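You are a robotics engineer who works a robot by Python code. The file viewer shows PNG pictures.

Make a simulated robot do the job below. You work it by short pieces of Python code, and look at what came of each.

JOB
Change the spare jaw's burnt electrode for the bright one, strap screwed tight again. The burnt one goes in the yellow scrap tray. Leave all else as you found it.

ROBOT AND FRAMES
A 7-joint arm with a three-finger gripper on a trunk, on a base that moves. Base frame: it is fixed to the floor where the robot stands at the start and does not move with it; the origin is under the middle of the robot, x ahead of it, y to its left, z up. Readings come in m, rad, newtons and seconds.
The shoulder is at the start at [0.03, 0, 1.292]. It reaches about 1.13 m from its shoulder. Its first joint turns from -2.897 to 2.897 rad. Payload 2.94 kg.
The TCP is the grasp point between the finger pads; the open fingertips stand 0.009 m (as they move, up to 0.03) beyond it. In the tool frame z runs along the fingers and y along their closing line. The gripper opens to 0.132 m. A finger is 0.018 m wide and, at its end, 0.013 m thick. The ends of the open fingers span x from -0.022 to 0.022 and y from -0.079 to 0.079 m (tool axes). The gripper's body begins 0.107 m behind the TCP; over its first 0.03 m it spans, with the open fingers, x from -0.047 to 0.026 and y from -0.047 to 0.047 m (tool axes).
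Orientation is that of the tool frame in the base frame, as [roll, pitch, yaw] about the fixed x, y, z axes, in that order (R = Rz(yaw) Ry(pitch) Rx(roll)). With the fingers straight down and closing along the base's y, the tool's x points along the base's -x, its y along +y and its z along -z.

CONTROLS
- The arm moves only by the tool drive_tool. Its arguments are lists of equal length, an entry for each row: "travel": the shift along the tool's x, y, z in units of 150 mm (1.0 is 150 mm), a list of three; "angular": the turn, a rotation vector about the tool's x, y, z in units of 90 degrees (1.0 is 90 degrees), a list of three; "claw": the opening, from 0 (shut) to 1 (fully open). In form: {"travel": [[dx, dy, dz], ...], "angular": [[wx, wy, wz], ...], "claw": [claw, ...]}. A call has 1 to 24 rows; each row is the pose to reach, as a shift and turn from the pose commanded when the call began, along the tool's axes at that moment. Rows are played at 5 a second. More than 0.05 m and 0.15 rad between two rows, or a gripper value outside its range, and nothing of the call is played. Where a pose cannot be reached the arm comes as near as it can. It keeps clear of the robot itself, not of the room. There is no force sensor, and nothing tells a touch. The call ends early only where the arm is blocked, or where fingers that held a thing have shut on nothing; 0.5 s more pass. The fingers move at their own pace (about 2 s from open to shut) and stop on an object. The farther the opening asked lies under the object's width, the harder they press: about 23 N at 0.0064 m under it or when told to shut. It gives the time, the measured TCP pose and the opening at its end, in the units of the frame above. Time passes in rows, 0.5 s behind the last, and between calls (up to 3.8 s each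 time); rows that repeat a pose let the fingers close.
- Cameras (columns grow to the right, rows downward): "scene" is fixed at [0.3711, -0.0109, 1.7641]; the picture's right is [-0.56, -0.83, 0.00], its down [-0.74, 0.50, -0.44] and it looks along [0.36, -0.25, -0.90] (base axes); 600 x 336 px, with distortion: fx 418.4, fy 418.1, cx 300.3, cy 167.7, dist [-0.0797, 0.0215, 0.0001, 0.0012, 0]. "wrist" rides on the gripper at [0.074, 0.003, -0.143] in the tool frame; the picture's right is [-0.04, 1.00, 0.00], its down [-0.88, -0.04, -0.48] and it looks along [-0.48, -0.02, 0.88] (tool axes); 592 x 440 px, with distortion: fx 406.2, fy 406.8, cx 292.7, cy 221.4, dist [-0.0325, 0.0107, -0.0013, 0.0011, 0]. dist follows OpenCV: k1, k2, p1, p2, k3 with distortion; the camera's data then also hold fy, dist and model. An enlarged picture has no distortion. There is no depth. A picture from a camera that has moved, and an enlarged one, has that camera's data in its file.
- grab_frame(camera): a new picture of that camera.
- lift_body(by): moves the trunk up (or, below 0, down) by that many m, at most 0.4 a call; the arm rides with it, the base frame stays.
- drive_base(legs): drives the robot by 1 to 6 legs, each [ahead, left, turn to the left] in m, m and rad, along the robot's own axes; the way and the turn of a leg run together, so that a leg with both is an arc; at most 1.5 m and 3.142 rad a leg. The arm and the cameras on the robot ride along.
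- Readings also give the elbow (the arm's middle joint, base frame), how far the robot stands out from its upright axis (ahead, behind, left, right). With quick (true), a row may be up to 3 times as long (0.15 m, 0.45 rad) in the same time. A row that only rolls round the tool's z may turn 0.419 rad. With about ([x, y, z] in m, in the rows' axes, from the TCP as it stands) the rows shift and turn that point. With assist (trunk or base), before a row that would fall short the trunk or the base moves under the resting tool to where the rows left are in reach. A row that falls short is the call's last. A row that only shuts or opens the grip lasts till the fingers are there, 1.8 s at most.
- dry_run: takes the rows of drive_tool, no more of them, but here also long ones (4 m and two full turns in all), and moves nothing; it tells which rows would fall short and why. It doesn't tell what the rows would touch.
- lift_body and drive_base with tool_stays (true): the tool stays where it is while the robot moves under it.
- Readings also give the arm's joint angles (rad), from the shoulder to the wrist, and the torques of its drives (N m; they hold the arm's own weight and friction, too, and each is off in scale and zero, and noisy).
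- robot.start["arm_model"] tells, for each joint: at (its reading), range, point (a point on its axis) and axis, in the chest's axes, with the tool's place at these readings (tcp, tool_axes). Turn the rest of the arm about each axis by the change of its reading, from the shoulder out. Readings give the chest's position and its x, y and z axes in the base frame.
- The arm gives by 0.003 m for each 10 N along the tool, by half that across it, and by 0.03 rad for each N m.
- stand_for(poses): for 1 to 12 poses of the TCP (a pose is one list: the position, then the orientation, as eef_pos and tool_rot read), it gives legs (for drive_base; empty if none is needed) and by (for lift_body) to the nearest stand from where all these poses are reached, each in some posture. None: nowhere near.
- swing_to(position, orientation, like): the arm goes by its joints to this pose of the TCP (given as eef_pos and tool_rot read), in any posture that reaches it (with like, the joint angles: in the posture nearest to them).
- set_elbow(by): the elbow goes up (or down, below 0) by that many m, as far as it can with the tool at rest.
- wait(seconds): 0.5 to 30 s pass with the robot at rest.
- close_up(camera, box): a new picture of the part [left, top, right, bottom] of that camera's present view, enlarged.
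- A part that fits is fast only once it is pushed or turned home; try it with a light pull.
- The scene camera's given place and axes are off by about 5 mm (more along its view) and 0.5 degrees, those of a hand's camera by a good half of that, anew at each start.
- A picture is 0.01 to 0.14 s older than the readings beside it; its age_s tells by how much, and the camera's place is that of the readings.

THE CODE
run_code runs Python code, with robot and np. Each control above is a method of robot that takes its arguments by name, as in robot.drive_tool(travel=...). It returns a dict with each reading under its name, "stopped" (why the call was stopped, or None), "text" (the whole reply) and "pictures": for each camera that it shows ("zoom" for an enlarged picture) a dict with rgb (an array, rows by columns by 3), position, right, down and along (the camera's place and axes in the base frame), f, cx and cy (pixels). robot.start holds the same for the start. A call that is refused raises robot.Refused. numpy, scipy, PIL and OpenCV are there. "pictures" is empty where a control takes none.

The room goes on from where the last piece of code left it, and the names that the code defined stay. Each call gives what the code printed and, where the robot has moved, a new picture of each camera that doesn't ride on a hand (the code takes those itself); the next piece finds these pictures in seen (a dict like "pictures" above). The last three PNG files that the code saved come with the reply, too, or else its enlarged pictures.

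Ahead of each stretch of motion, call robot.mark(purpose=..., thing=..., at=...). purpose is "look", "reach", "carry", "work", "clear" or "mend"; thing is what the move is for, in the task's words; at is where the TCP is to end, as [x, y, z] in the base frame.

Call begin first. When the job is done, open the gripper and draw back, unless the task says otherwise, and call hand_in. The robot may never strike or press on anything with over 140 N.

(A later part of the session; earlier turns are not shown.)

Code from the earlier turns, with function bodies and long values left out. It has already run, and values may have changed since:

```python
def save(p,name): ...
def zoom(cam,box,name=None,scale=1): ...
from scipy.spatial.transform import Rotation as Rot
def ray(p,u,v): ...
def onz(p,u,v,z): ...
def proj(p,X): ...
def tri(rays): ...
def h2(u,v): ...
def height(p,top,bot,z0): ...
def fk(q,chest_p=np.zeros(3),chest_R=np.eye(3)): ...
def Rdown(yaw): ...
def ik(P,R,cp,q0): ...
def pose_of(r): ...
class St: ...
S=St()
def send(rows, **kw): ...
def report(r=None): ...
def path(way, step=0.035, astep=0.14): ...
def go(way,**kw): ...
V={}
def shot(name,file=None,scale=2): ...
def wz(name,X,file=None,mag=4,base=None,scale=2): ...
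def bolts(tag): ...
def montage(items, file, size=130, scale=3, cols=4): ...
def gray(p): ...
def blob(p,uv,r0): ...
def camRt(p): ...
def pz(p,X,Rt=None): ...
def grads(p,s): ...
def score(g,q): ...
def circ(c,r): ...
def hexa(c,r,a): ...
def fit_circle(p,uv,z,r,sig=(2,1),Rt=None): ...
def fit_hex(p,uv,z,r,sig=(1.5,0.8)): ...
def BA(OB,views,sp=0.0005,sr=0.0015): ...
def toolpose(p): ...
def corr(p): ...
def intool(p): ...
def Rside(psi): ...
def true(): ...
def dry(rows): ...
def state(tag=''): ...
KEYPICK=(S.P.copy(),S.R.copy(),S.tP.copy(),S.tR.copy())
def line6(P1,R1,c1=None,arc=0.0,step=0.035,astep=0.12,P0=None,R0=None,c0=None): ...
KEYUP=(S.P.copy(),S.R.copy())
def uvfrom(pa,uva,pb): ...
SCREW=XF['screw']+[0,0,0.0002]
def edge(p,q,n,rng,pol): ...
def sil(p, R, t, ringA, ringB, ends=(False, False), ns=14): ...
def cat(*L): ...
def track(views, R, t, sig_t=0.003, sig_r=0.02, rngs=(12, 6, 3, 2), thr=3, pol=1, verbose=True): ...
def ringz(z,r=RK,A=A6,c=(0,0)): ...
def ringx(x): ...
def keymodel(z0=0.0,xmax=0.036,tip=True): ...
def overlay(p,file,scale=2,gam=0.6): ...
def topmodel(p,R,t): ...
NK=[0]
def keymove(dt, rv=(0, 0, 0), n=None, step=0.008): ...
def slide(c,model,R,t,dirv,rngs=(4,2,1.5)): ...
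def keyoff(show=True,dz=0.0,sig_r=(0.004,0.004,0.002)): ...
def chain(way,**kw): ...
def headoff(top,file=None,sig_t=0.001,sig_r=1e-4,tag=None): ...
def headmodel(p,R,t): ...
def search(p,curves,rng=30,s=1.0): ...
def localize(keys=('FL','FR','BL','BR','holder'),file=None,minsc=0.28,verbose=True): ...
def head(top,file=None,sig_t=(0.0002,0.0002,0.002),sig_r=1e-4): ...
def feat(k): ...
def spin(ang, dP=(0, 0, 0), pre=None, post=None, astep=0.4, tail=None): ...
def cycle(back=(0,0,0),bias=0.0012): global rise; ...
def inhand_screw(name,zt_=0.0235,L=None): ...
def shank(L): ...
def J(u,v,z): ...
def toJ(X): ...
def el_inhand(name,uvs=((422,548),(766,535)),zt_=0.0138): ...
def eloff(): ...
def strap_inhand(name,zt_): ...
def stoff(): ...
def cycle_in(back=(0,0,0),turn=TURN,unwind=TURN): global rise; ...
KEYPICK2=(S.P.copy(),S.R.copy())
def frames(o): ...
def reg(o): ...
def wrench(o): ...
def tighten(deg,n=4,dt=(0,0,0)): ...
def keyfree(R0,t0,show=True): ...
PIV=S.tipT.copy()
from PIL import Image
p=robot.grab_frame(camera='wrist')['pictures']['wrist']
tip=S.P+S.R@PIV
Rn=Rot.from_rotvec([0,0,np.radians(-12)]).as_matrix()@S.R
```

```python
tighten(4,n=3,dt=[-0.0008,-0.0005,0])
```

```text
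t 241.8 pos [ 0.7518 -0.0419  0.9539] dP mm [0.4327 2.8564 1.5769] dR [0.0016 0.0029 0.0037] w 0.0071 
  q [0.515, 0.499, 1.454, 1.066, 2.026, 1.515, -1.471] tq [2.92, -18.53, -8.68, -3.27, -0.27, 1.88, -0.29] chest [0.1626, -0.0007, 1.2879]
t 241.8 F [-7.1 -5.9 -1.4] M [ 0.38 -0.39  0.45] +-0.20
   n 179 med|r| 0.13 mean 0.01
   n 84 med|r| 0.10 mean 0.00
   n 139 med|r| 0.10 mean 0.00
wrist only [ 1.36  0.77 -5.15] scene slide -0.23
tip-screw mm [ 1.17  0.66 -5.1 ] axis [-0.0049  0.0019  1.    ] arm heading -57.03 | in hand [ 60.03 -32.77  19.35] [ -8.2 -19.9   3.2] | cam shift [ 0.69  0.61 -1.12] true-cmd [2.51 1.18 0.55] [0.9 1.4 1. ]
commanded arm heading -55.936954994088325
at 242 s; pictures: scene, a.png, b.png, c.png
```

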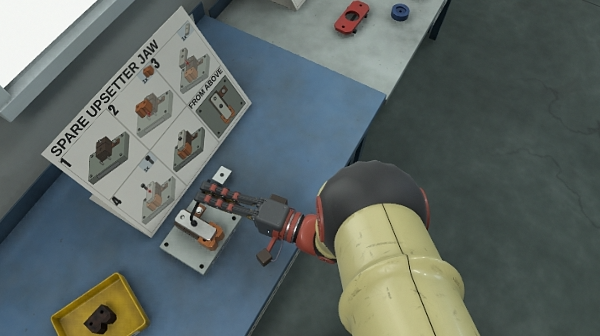

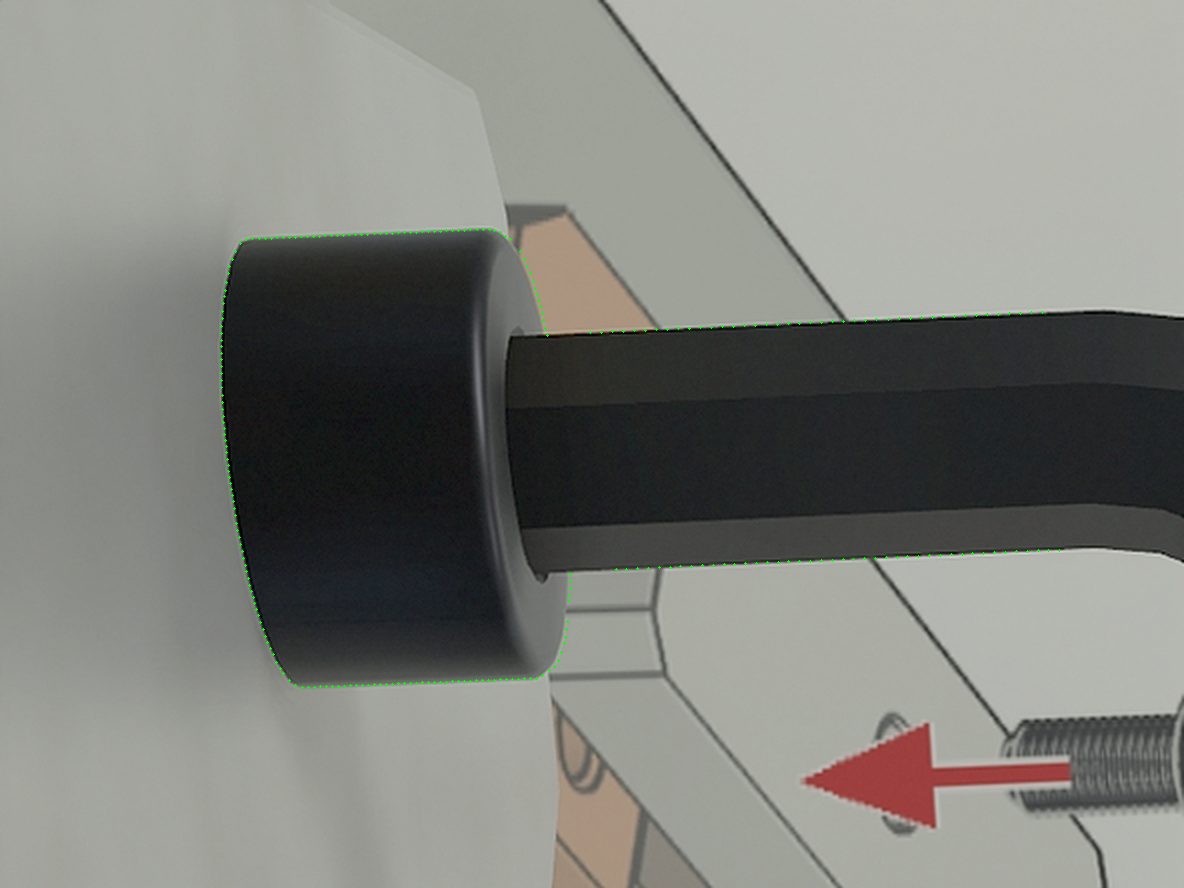

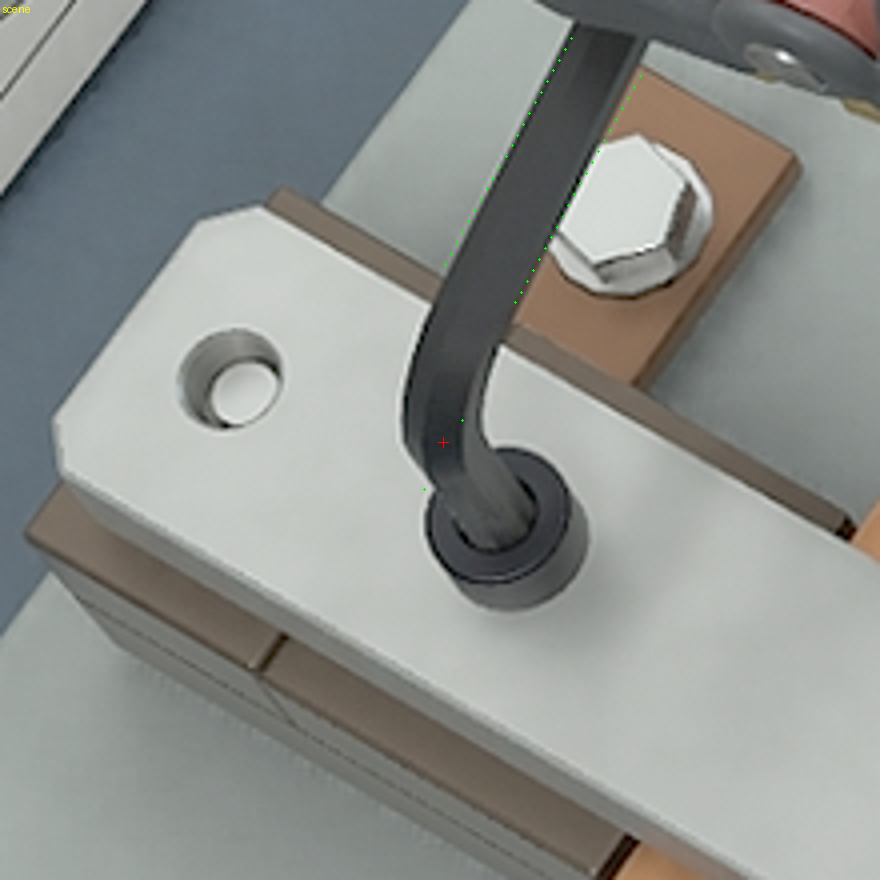

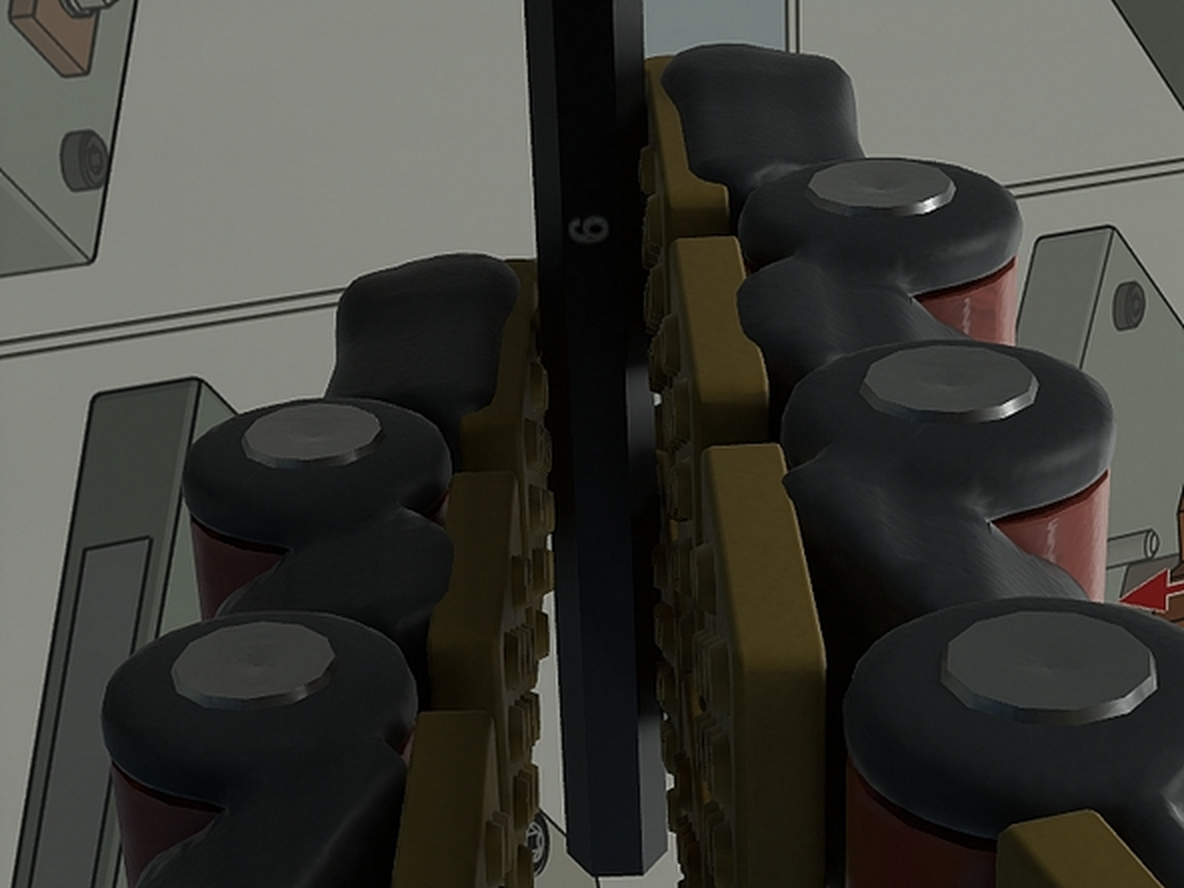

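```python
def headingscene(name,h0):
    c=corr(V[name]); best=[]
    R0=Rot.from_euler('z',np.radians(h0)).as_matrix()
    R,t=track([(c,keymodel(0.019,xmax=0.04,tip=False))],R0,SCREW+[0,0,-0.005],sig_t=0.0002,sig_r=np.array([0.003,0.003,0.05]),rngs=(16,10,5,3,2),verbose=False)
    return np.degrees(np.arctan2(R[1,0],R[0,0])),((t-SCREW)*1e3).round(2)
for k,h in ((NK[0]-2,-44.8),(NK[0]-1,-52),(NK[0],-55.5)):
    print(k,headingscene('sc_key%d'%k,h))
R_,t_=keyfree(Rot.from_euler('z',np.radians(-55.5)).as_matrix(),SCREW+[0,0,-0.005])
print((S.tP-S.P)*1e3, S.tR.T@(t_-S.tP)*1e3)
# history of first loosening
for P,R,o in S.log[:30]:
    print(round(o['time'],1),P.round(4),'head %.1f'%np.degrees(np.arctan2(-R[1,0],-R[0,0])),((np.array(o['eef_pos'])-P)*1e3).round(1),np.round(o['joint torques'],1))
```

```text
112 (np.float64(-44.89073798349169), array([ 0.05,  0.02, -4.97]))
113 (np.float64(-51.08497669827815), array([ 0.14, -0.07, -4.93]))
114 (np.float64(-54.2914062552881), array([ 0.14, -0.07, -4.94]))
   n 84 med|r| 0.10 mean 0.09
   n 143 med|r| 0.20 mean 0.01
   n 35 med|r| 1.14 mean -0.11
tip [ 0.59  0.33 -5.06] short axis [0.0577 0.0376 0.9976] long axis [ 0.4943 -0.8693  0.0042] heading -60.37369689423206
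[2.5176 1.1797 0.5479] [ 60.0981 -32.6864  18.4563]
5.8 [ 0.685 -0.04   1.04 ] head -17.2 [-1.5  4.5  2.4] [  0.3 -19.4 -14.5  -8.2   0.2  -0.2  -0.4]
8.0 [0.722 0.008 1.015] head -88.8 [-0.4  2.7  3.1] [  0.1 -21.6 -14.8  -8.1   0.2  -0.4  -0.3]
10.7 [0.7305 0.0165 0.98  ] head -163.3 [-1.4  2.5  3.5] [  0.4 -23.3 -15.   -7.5   0.1  -0.4  -0.3]
15.8 [0.515 0.255 0.965] head 20.1 [-0.2  2.5  2.8] [  0.8 -17.6 -12.4  -5.7   0.   -0.3  -0.3]
17.4 [0.5091 0.2679 0.8849] head 24.5 [-0.5  3.2  2.1] [  0.6 -19.3 -11.9  -4.5   0.2  -0.3  -0.4]
18.6 [0.5091 0.2683 0.8748] head 24.5 [0.3 3.  3.9] [ -1.5 -16.9 -10.   -4.5   0.3  -0.9  -0.4]
19.9 [0.5091 0.2683 0.8748] head 24.5 [0.5 2.6 2.9] [  1.4 -18.5 -10.4  -3.6   0.1  -0.4  -0.4]
21.0 [0.5211 0.2563 0.9398] head 24.5 [-0.4  1.4  0.7] [ -0.2 -18.8 -12.8  -5.3   0.2  -0.2  -0.4]
25.2 [ 0.7702 -0.0416  0.9799] head -34.2 [0.6 1.5 2.1] [  0.4 -23.7 -12.6  -5.9   1.    1.9  -0.3]
26.3 [ 0.7709 -0.0398  0.959 ] head -34.2 [0.3 2.1 2.2] [  0.4 -23.8 -12.   -5.7   1.    1.8  -0.2]
27.9 [ 0.771  -0.0396  0.9542] head -34.2 [-0.3  2.2  2.2] [  0.7 -23.6 -11.6  -5.6   0.8   2.   -0.2]
28.5 [ 0.771  -0.0396  0.9518] head -34.2 [-1.1  1.3  2. ] [  0.  -23.7 -11.   -5.2   0.5   1.9  -0.2]
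29.5 [ 0.7792 -0.0331  0.9518] head -25.2 [-1.1  1.8  2.7] [ -1.8 -23.2 -10.5  -5.4   0.2   1.6  -0.3]
31.0 [ 0.7896 -0.0207  0.952 ] head -11.2 [-0.9  2.2  4. ] [ -1.  -26.4 -12.4  -6.5   0.4   2.3  -0. ]
32.7 [0.799  0.0028 0.9522] head 10.8 [-1.   2.6  3.3] [ -0.3 -28.6 -12.7  -7.    0.7   1.9  -0.2]
34.2 [0.799  0.0026 0.9842] head 10.8 [-1.4  2.7  4.8] [ -0.4 -31.  -15.1  -8.3   1.7   1.6  -0.3]
38.4 [0.5091 0.2683 0.8758] head 24.5 [-0.3  4.3  3.1] [  1.  -15.7 -14.3  -6.5   0.1  -0.6  -0.4]
41.5 [0.5091 0.2683 0.9258] head 24.5 [-1.   2.5  0.8] [  0.5 -16.1 -15.4  -6.7   0.   -0.3  -0.3]
46.9 [0.7354 0.0147 0.958 ] head -165.0 [-0.5  1.6  4.1] [ -0.4 -21.8 -17.1  -8.4  -0.   -0.4  -0.3]
47.9 [0.7362 0.0155 0.9453] head -165.0 [-2.2  2.3  3.1] [  0.5 -22.  -17.1  -8.1   0.1  -0.4  -0.4]
48.8 [0.7362 0.0155 0.9453] head -165.0 [-1.7  1.8  3.2] [ -1.5 -21.8 -17.5  -8.5   0.4  -0.1  -0.3]
52.3 [0.7363 0.015  0.9465] head 165.0 [-1.   1.7  3.2] [ -2.6 -21.4 -16.6  -8.1   0.9  -0.6  -0.2]
56.6 [0.7363 0.015  0.9465] head -165.0 [0.1 3.  3.7] [ -0.3 -22.7 -16.6  -8.   -0.   -0.4  -0.4]
60.9 [0.7356 0.0146 0.9483] head 165.0 [-1.9  2.7  3.2] [  2.3 -22.4 -17.   -8.1  -0.3  -0.2  -0.1]
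65.2 [0.7356 0.0146 0.9476] head -165.0 [-0.8  1.5  3.2] [ -0.5 -22.2 -16.3  -7.9   0.   -0.2  -0.3]
69.5 [0.7359 0.0154 0.9494] head 165.0 [-1.3  2.4  1.8] [ -1.7 -25.  -18.4  -9.    0.6  -0.7  -0.3]
73.6 [0.7359 0.0148 0.9489] head -165.0 [-0.6  2.2  2.7] [ -0.5 -23.  -15.8  -7.5  -0.   -0.4  -0.4]
77.9 [0.7358 0.0149 0.9508] head 165.0 [-1.   3.3  2.5] [ -1.7 -23.8 -18.4  -9.5   0.3  -1.1  -0.2]
82.4 [0.7358 0.0149 0.9501] head -165.0 [-1.   3.4  2.7] [  1.  -23.2 -16.2  -7.5   0.   -0.2  -0.3]
86.8 [0.7359 0.0147 0.9519] head 165.0 [-0.5  3.4  2.2] [ -0.4 -23.3 -16.9  -8.6   0.   -0.4  -0.3]
at 242 s; pictures: a.png, b.png
```

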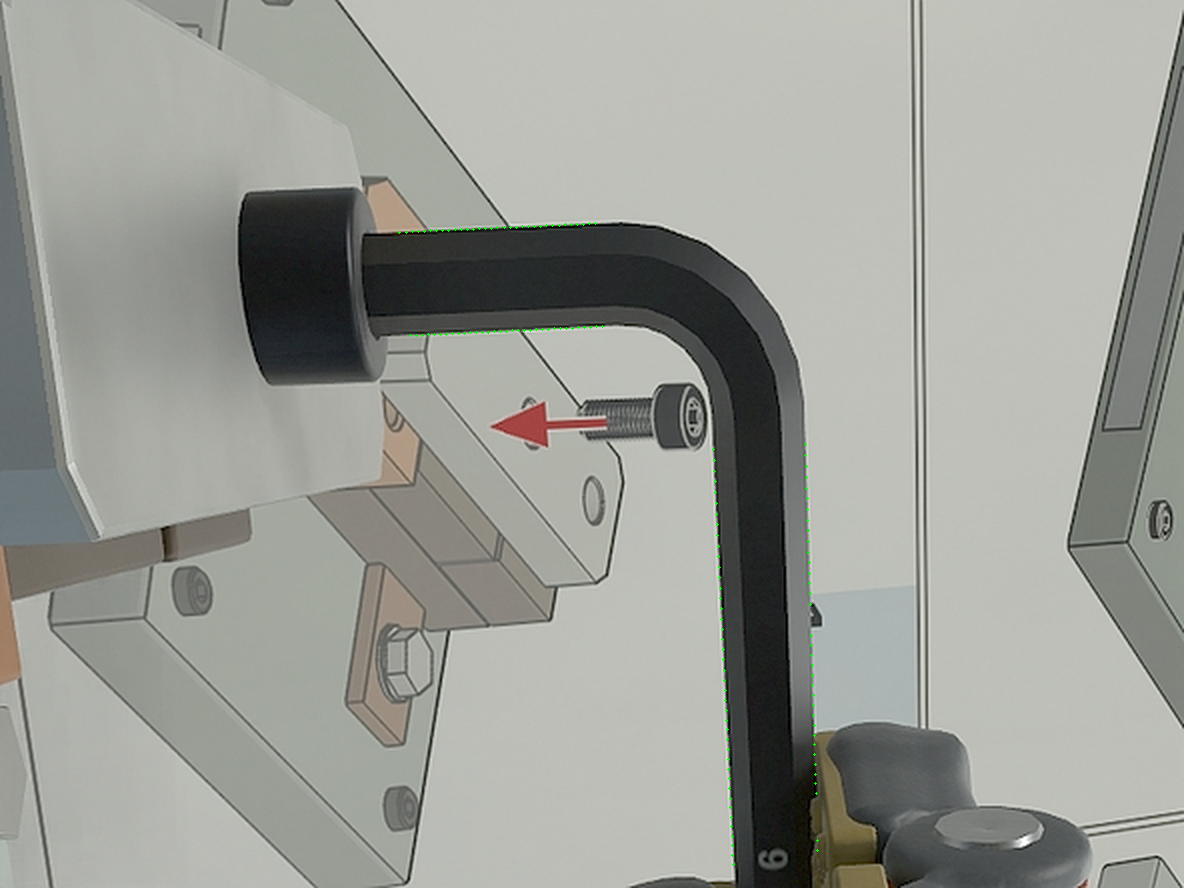

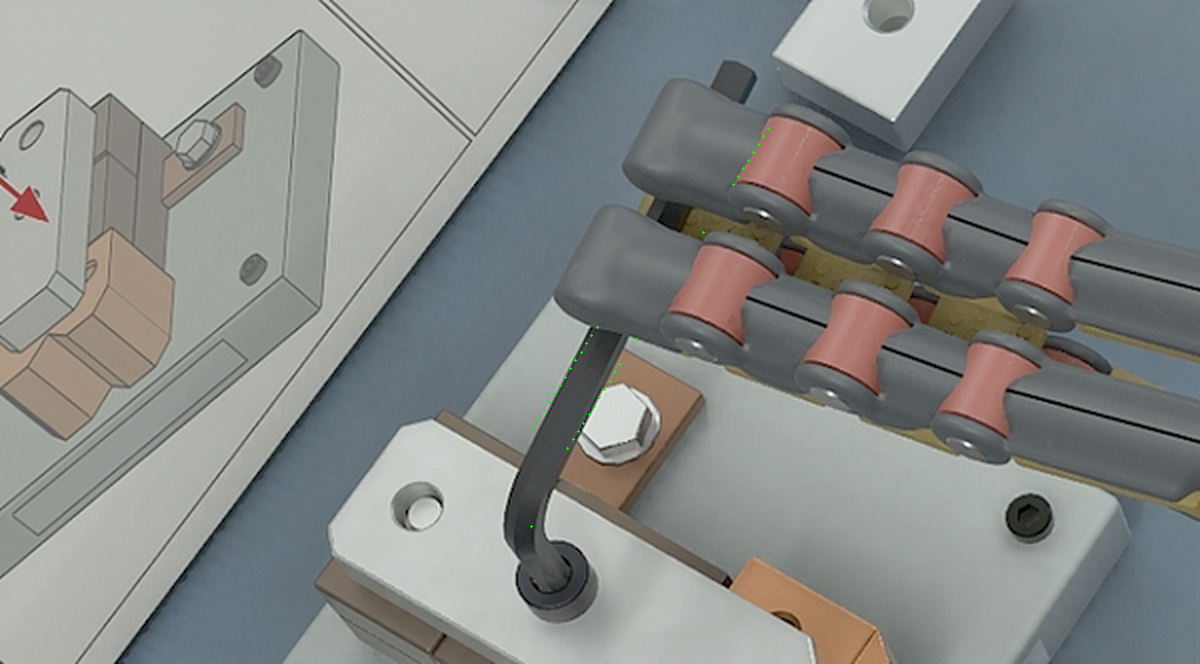

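```python
def tight2(deg,pull,n=3,h=None):
    S.tipT=PIV.copy(); z=S.R[:,2].copy(); z[2]=0
    keymove(-pull*z,rv=[0,0,np.radians(-deg)],n=n); print(wrench(S.last))
    NK[0]+=1; nme='key%d'%NK[0]
    w=robot.grab_frame(camera='wrist')['pictures']['wrist']; P,Rt=toolpose(w)
    a=corr(wz(nme+'s',proj(corr(w),SCREW+[0,0,0.003])[0],'a.png',mag=6,base=w))
    R,t=track([(a,headmodel)],np.eye(3),SCREW,sig_t=0.001,sig_r=1e-4,rngs=(35,20,8,3,2),thr=6,verbose=False); sh=SCREW-t
    S.tP,S.tR=P+sh,Rt
    V['sc_'+nme]=zoom('scene',[145,190,245,246]); hc=np.degrees(np.arctan2(-S.R[1,0],-S.R[0,0]))
    print('cmd heading %.2f'%hc,'key',headingscene('sc_'+nme,hc+1 if h is None else h),'true-cmd (tool axes)',(S.R.T@(S.tP-S.P)*1e3).round(2),'screw in hand',(Rt.T@(SCREW-[0,0,0.005]-S.tP)*1e3).round(2))
    zoom('scene',[148,174,248,230],'b.png'); wz('kf%d'%NK[0],[297,195],'c.png',mag=3.5)
tip=S.P+S.R@PIV; Rn=Rot.from_rotvec([0,0,np.radians(-12)]).as_matrix()@S.R
robot.mark(purpose='work',thing='strap screw',at=(tip-Rn@PIV).tolist())
tight2(5,0.002,n=4)
```

```text
t 243.3 pos [ 0.7469 -0.0447  0.9549] dP mm [2.5555 2.427  2.5769] dR [-0.0044  0.0016 -0.0061] w 0.0071 
  q [0.496, 0.483, 1.452, 1.147, 2.142, 1.538, -1.534] tq [5.57, -17.44, -7.27, -1.95, 0.06, 1.82, -0.39] chest [0.1637, 0.0008, 1.2884]
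t 243.3 F [-12.2 -10.6  -1. ] M [ 0.36 -0.54  0.35] +-0.22
cmd heading -60.94 key (np.float64(-59.85997340180591), array([ 0.01,  0.05, -4.99])) true-cmd (tool axes) [-0.14  0.69  4.08] screw in hand [ 60.24 -32.54  18.25]
at 243 s; pictures: scene, a.png, b.png, c.png
```

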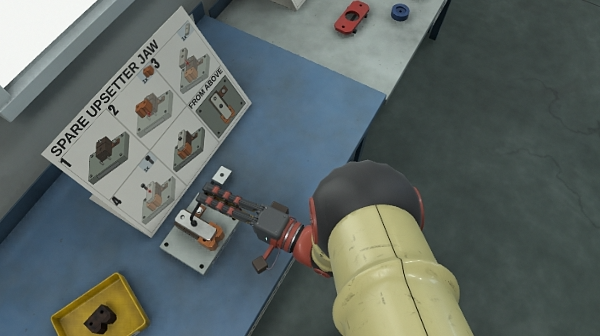

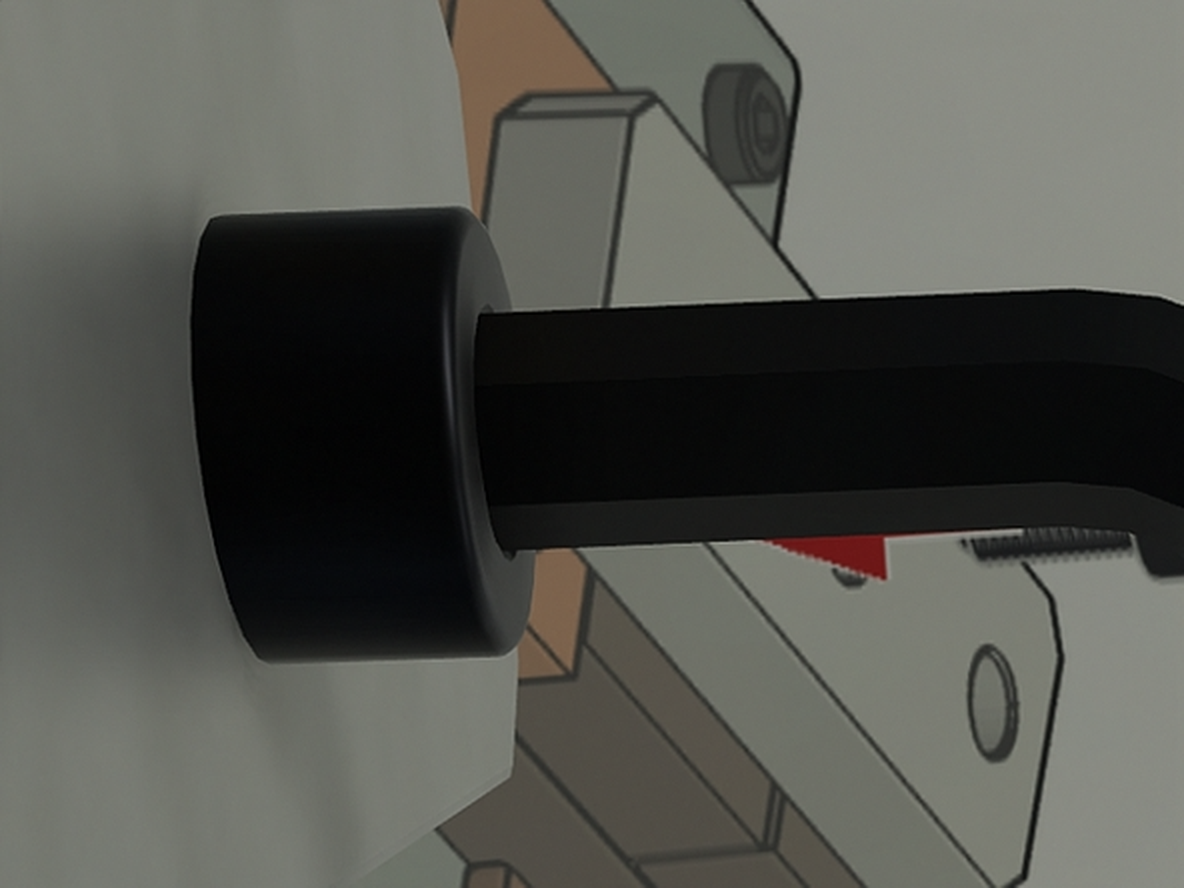

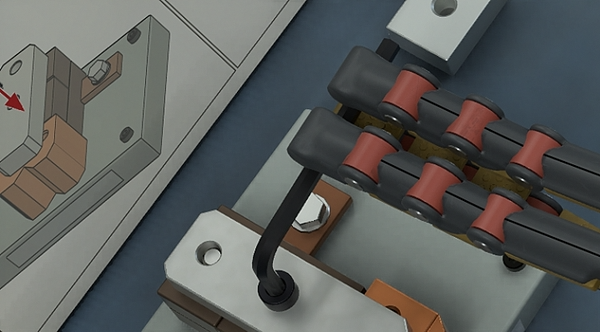

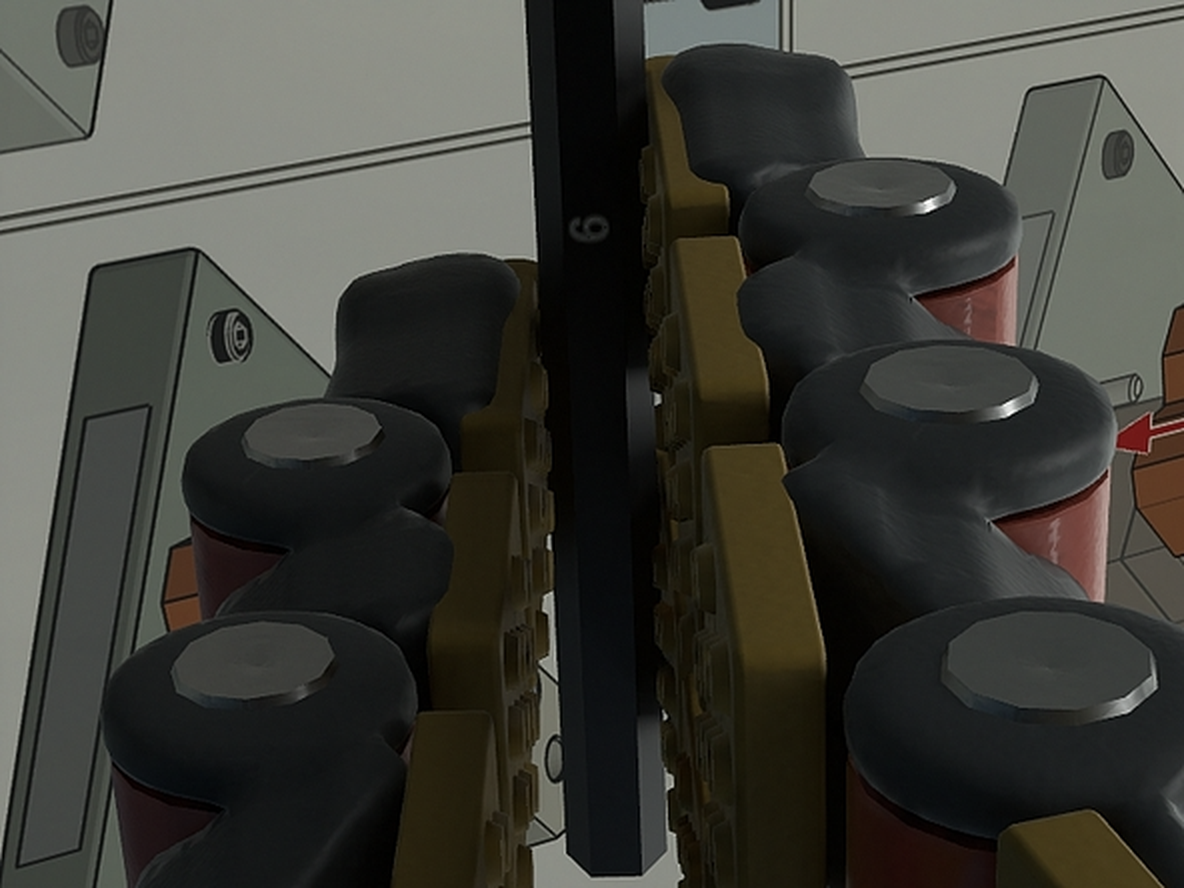

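```python
tight2(7,0.0,n=4)
```

```text
t 244.4 pos [ 0.7389 -0.0436  0.9542] dP mm [2.2074 4.4826 1.8769] dR [-0.0075 -0.0003  0.0011] w 0.0071 
  q [0.454, 0.445, 1.494, 1.197, 2.302, 1.566, -1.585] tq [4.42, -16.21, -6.3, -1.42, -0.47, 1.81, -0.24] chest [0.1635, 0.001, 1.2884]
t 244.4 F [-11.8 -10.1  -1.7] M [ 0.57 -0.63  1.28] +-0.26
cmd heading -67.94 key (np.float64(-66.61252949404953), array([ 0.14,  0.03, -4.92])) true-cmd (tool axes) [0.16 0.88 4.65] screw in hand [ 60.29 -32.42  18.03]
at 244 s; pictures: scene, a.png, b.png, c.png
```

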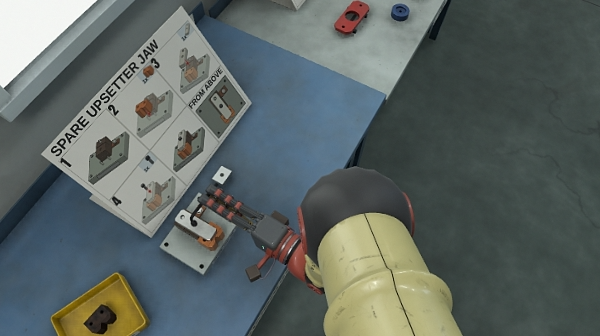

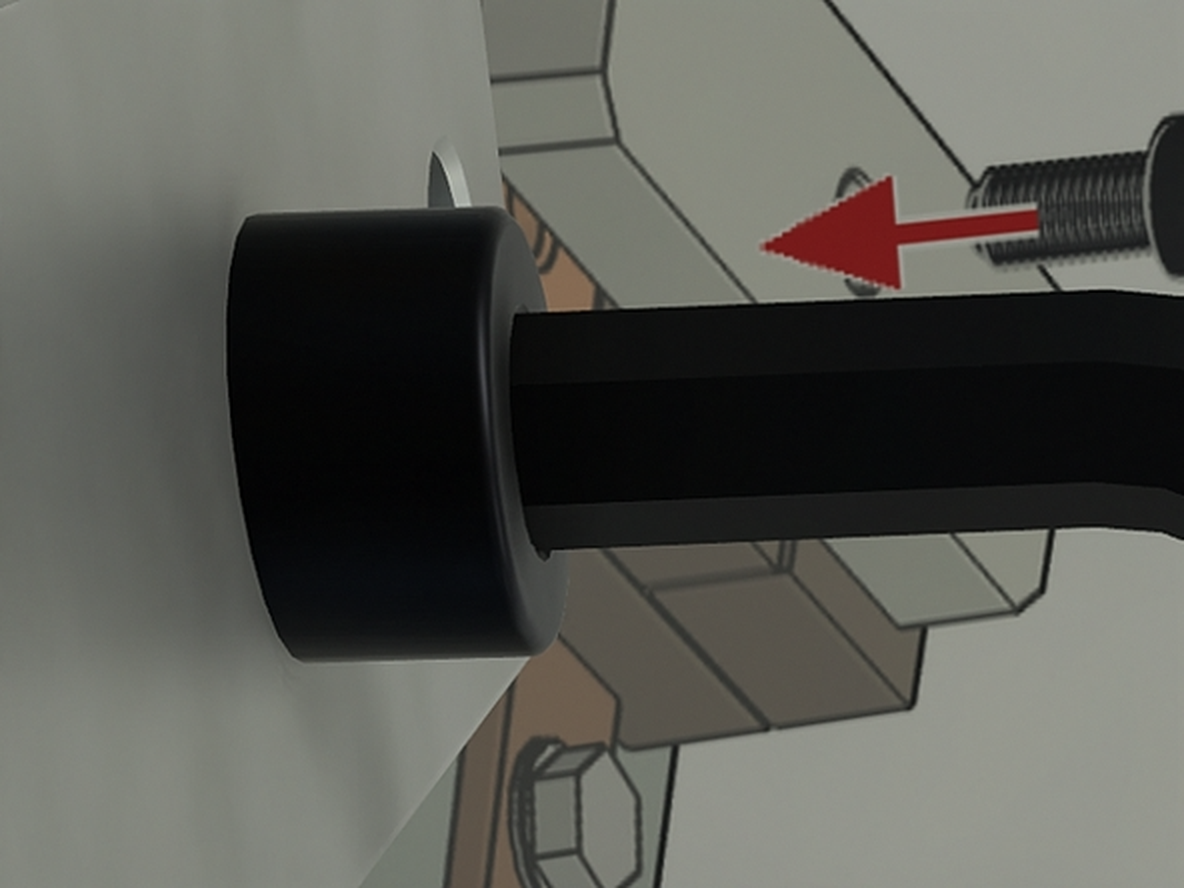

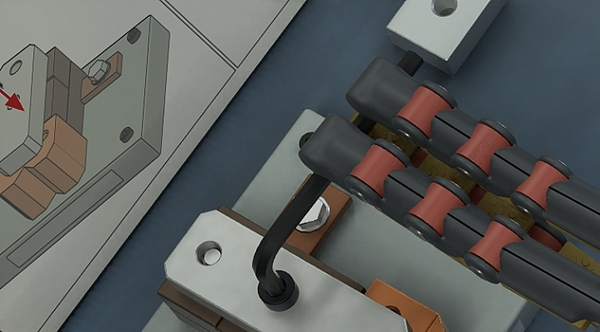

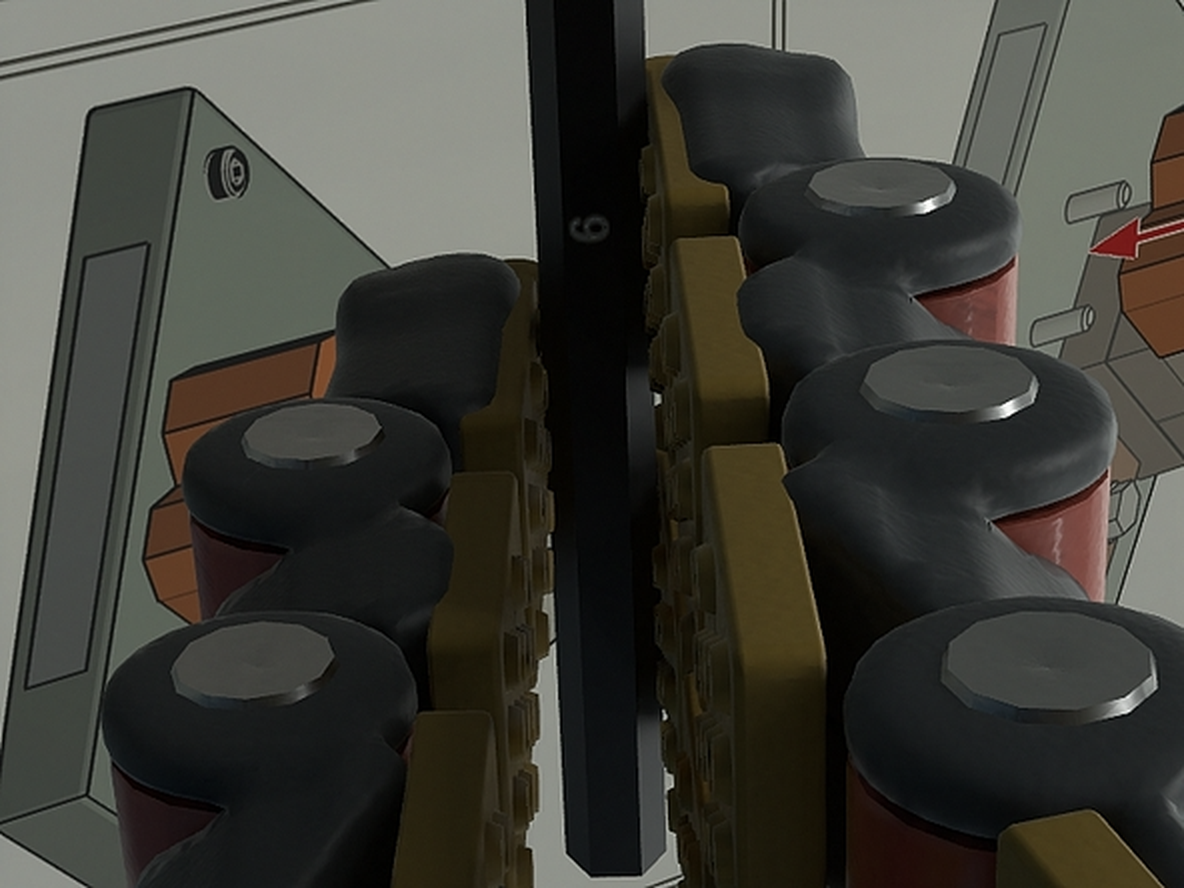

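```python
tip=S.P+S.R@PIV
rows=[]
for d in np.arange(3,49,3):
    Rn=Rot.from_rotvec([0,0,np.radians(-d)]).as_matrix()@S.R; rows.append((tip-Rn@PIV,Rn,0))
r=dry(rows); print(r if not isinstance(r,dict) else r['text'])
print([ (j['range']) for j in robot.start['arm_model']['joints']] if 'joints' in robot.start['arm_model'] else robot.start['arm_model'])
print(S.last['text'])
```

```text
would fall short: row 8, 9, 10, 11, 12, 13, 14, 15, 16 (row 8: joint 5 at its end (1 is at the shoulder); short by 0.006 m and 0.087 rad; another posture of the arm reaches the last pose; with assist the robot looks for a place from which the rows are in reach)
None
{'at': [0.8025, 0.23457, 0.48712, 1.79647, 0.0014, 0.62116, -0.80372], 'range': [[-2.86234, 2.86234], [-1.46608, 2.05949], [-0.45379, 1.65806], [0.03491, 2.56563], [-2.86234, 2.86234], [-2.00713, 2.00713], [-3.00197, 3.00197]], 'point': [[0.0264, 0.0021, -0.1768], [0.0258, 0.0024, 0.0012], [0.0612, -0.0346, 0.2188], [0.1851, -0.163, 0.3598], [0.2624, -0.2429, 0.2773], [0.3771, -0.3612, 0.05], [0.3775, -0.3614, -0.02]], 'axis': [[0.0032, -0.0018, -1.0], [0.7191, 0.6949, 0.001], [0.7191, 0.6949, 0.001], [0.7191, 0.6949, 0.001], [0.4084, -0.4213, -0.8098], [0.7199, 0.6941, 0.0019], [0.0054, -0.0029, -1.0]], 'slides': [False, False, False, False, False, False, False], 'tcp': [0.3785, -0.3619, -0.218], 'tool_axes': [[-1.0, 0.0, -0.0054], [0.0, 1.0, -0.0029], [0.0054, -0.0029, -1.0]]}
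time: 244.4
eef_pos: [0.7389, -0.0436, 0.9542]
tool_rot: [1.578, 0.016, 1.957]
gripper_width: 0.0071
joint angles: [0.454, 0.445, 1.494, 1.197, 2.302, 1.566, -1.585]
joint torques: [4.42, -16.21, -6.3, -1.42, -0.47, 1.81, -0.24]
elbow: [0.448, -0.1278, 1.3698]
joints allow a turn about the tool's z of: [4.712, -1.396]
trunk travel left (down, up): [-0.353, 0.187]
robot x, y, heading: [0.1549, 0.002, 0.0]
stands out: [0.617, 0.27, 0.272, 0.27]
chest position: [0.1635, 0.001, 1.2884]
chest axes: [[1.0, -0.0002, -0.0055], [0.0002, 1.0, -0.0005], [0.0055, 0.0005, 1.0]]
at 244 s; pictures: scene
```

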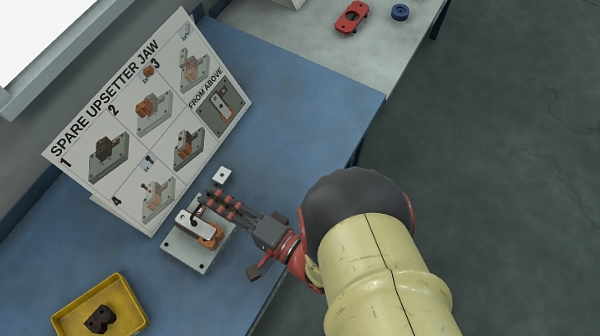

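```python
tip=S.P+S.R@PIV; Rn=Rot.from_rotvec([0,0,np.radians(-15)]).as_matrix()@S.R
robot.mark(purpose='work',thing='strap screw',at=(tip-Rn@PIV).tolist())
tight2(9,0.0007,n=5)
```

```text
t 245.7 pos [ 0.729  -0.0447  0.9551] dP mm [2.8655 3.493  2.7769] dR [-0.0074  0.0008  0.0022] w 0.0071 
  q [0.367, 0.435, 1.52, 1.26, 2.541, 1.63, -1.628] tq [3.67, -15.77, -4.44, -0.01, -0.42, 2.07, -0.35] chest [0.1644, 0.0004, 1.2929]
t 245.7 F [-13.4  -8.7   0.3] M [ 0.22 -0.52  1.21] +-0.34
cmd heading -76.94 key (np.float64(-75.05133180733037), array([ 0.09,  0.02, -4.96])) true-cmd (tool axes) [0.65 0.97 5.2 ] screw in hand [ 60.29 -32.48  18.14]
at 246 s; pictures: scene, a.png, b.png, c.png
```

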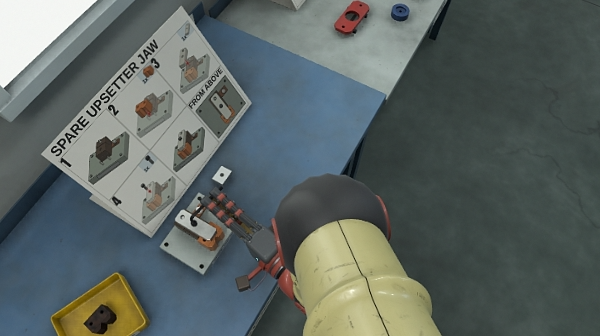

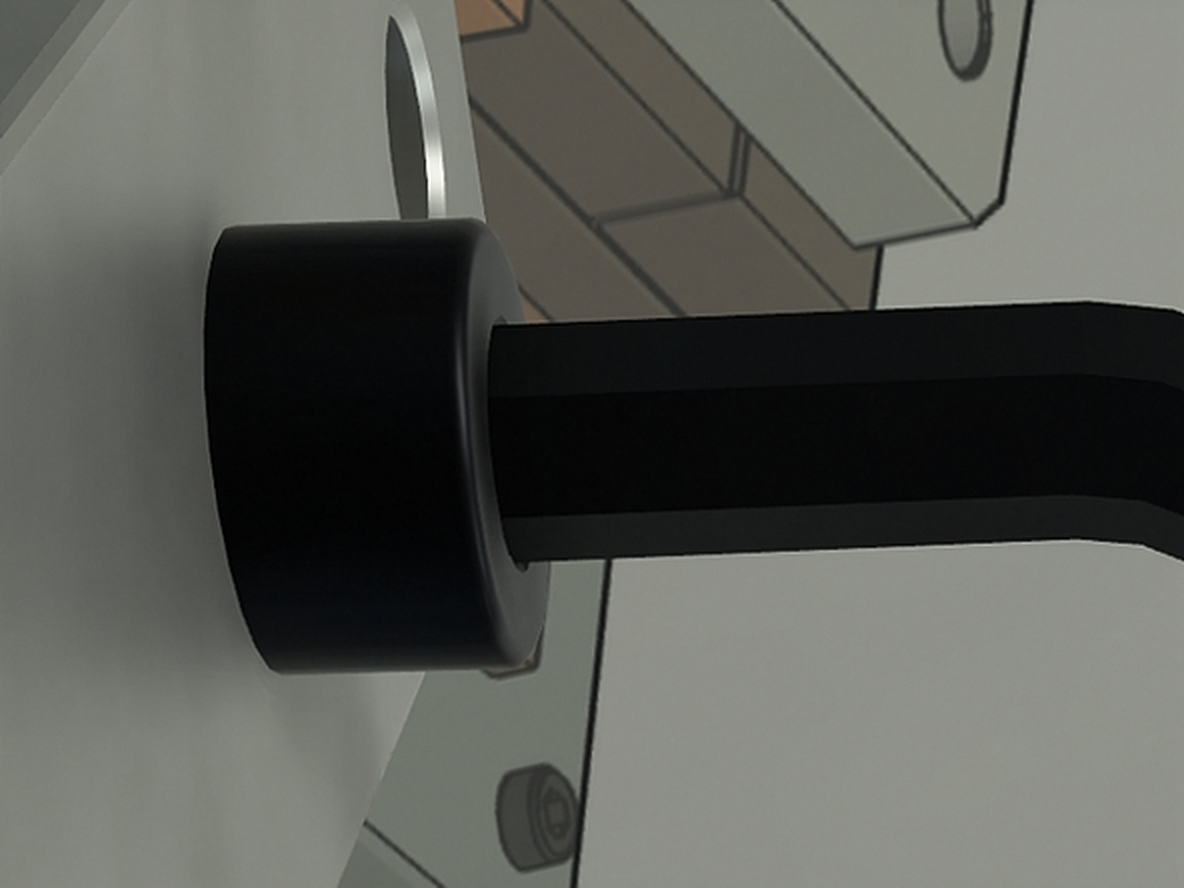

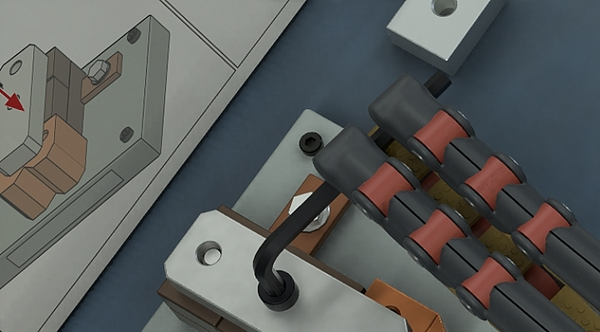

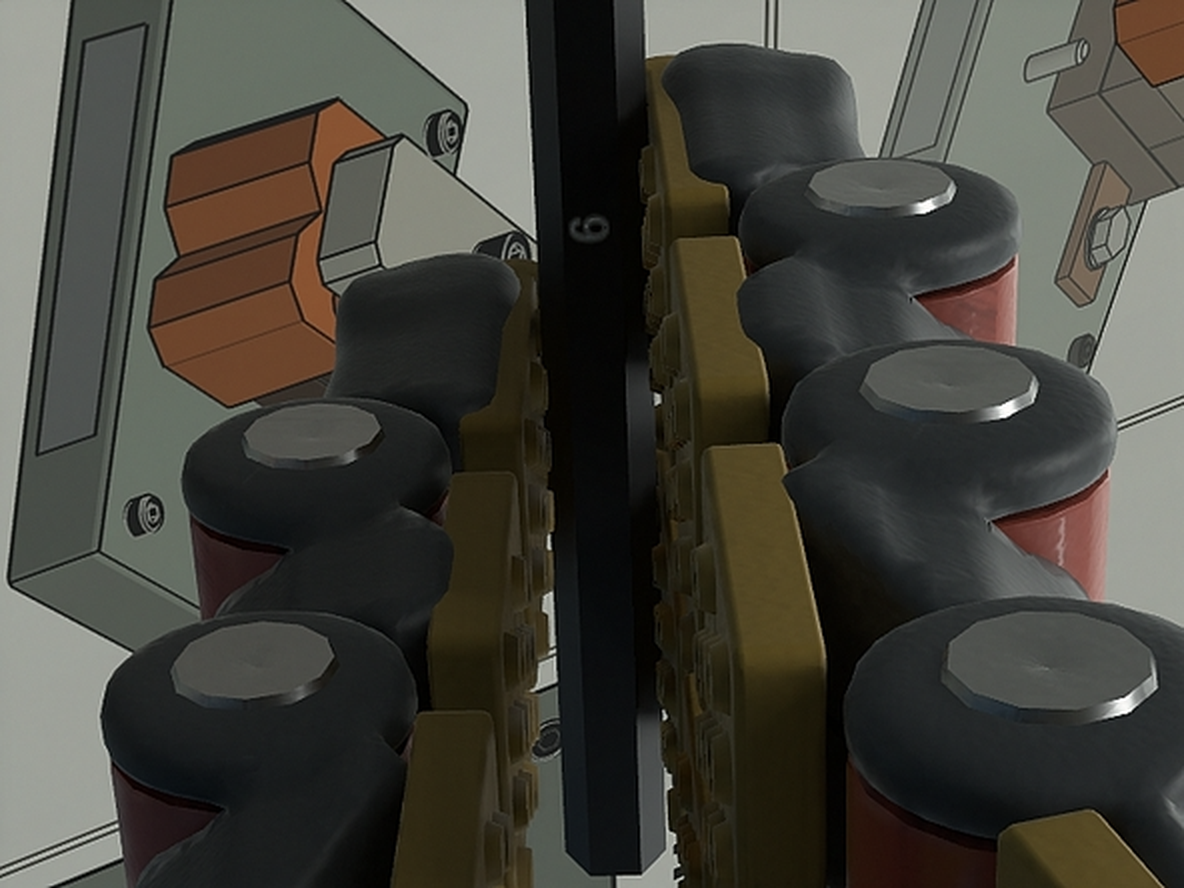

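```python
tight2(9,0.0007,n=5)
```

```text
t 247.1 pos [ 0.721  -0.0443  0.9545] dP mm [5.3108 2.3504 2.1769] dR [-0.0072  0.002   0.0073] w 0.0071 
  q [0.241, 0.412, 1.553, 1.304, 2.822, 1.689, -1.625] tq [4.6, -14.53, -1.99, 1.65, 0.45, 2.54, -0.32] chest [0.1643, 0.001, 1.2916]
t 247.1 F [-17.  -10.5   1.4] M [ 0.23 -0.73  1.26] +-0.44
cmd heading -85.94 key (np.float64(-83.07759333576202), array([ 0.07,  0.07, -4.96])) true-cmd (tool axes) [1.21 1.03 6.7 ] screw in hand [ 60.28 -32.49  17.37]
at 247 s; pictures: scene, a.png, b.png, c.png
```

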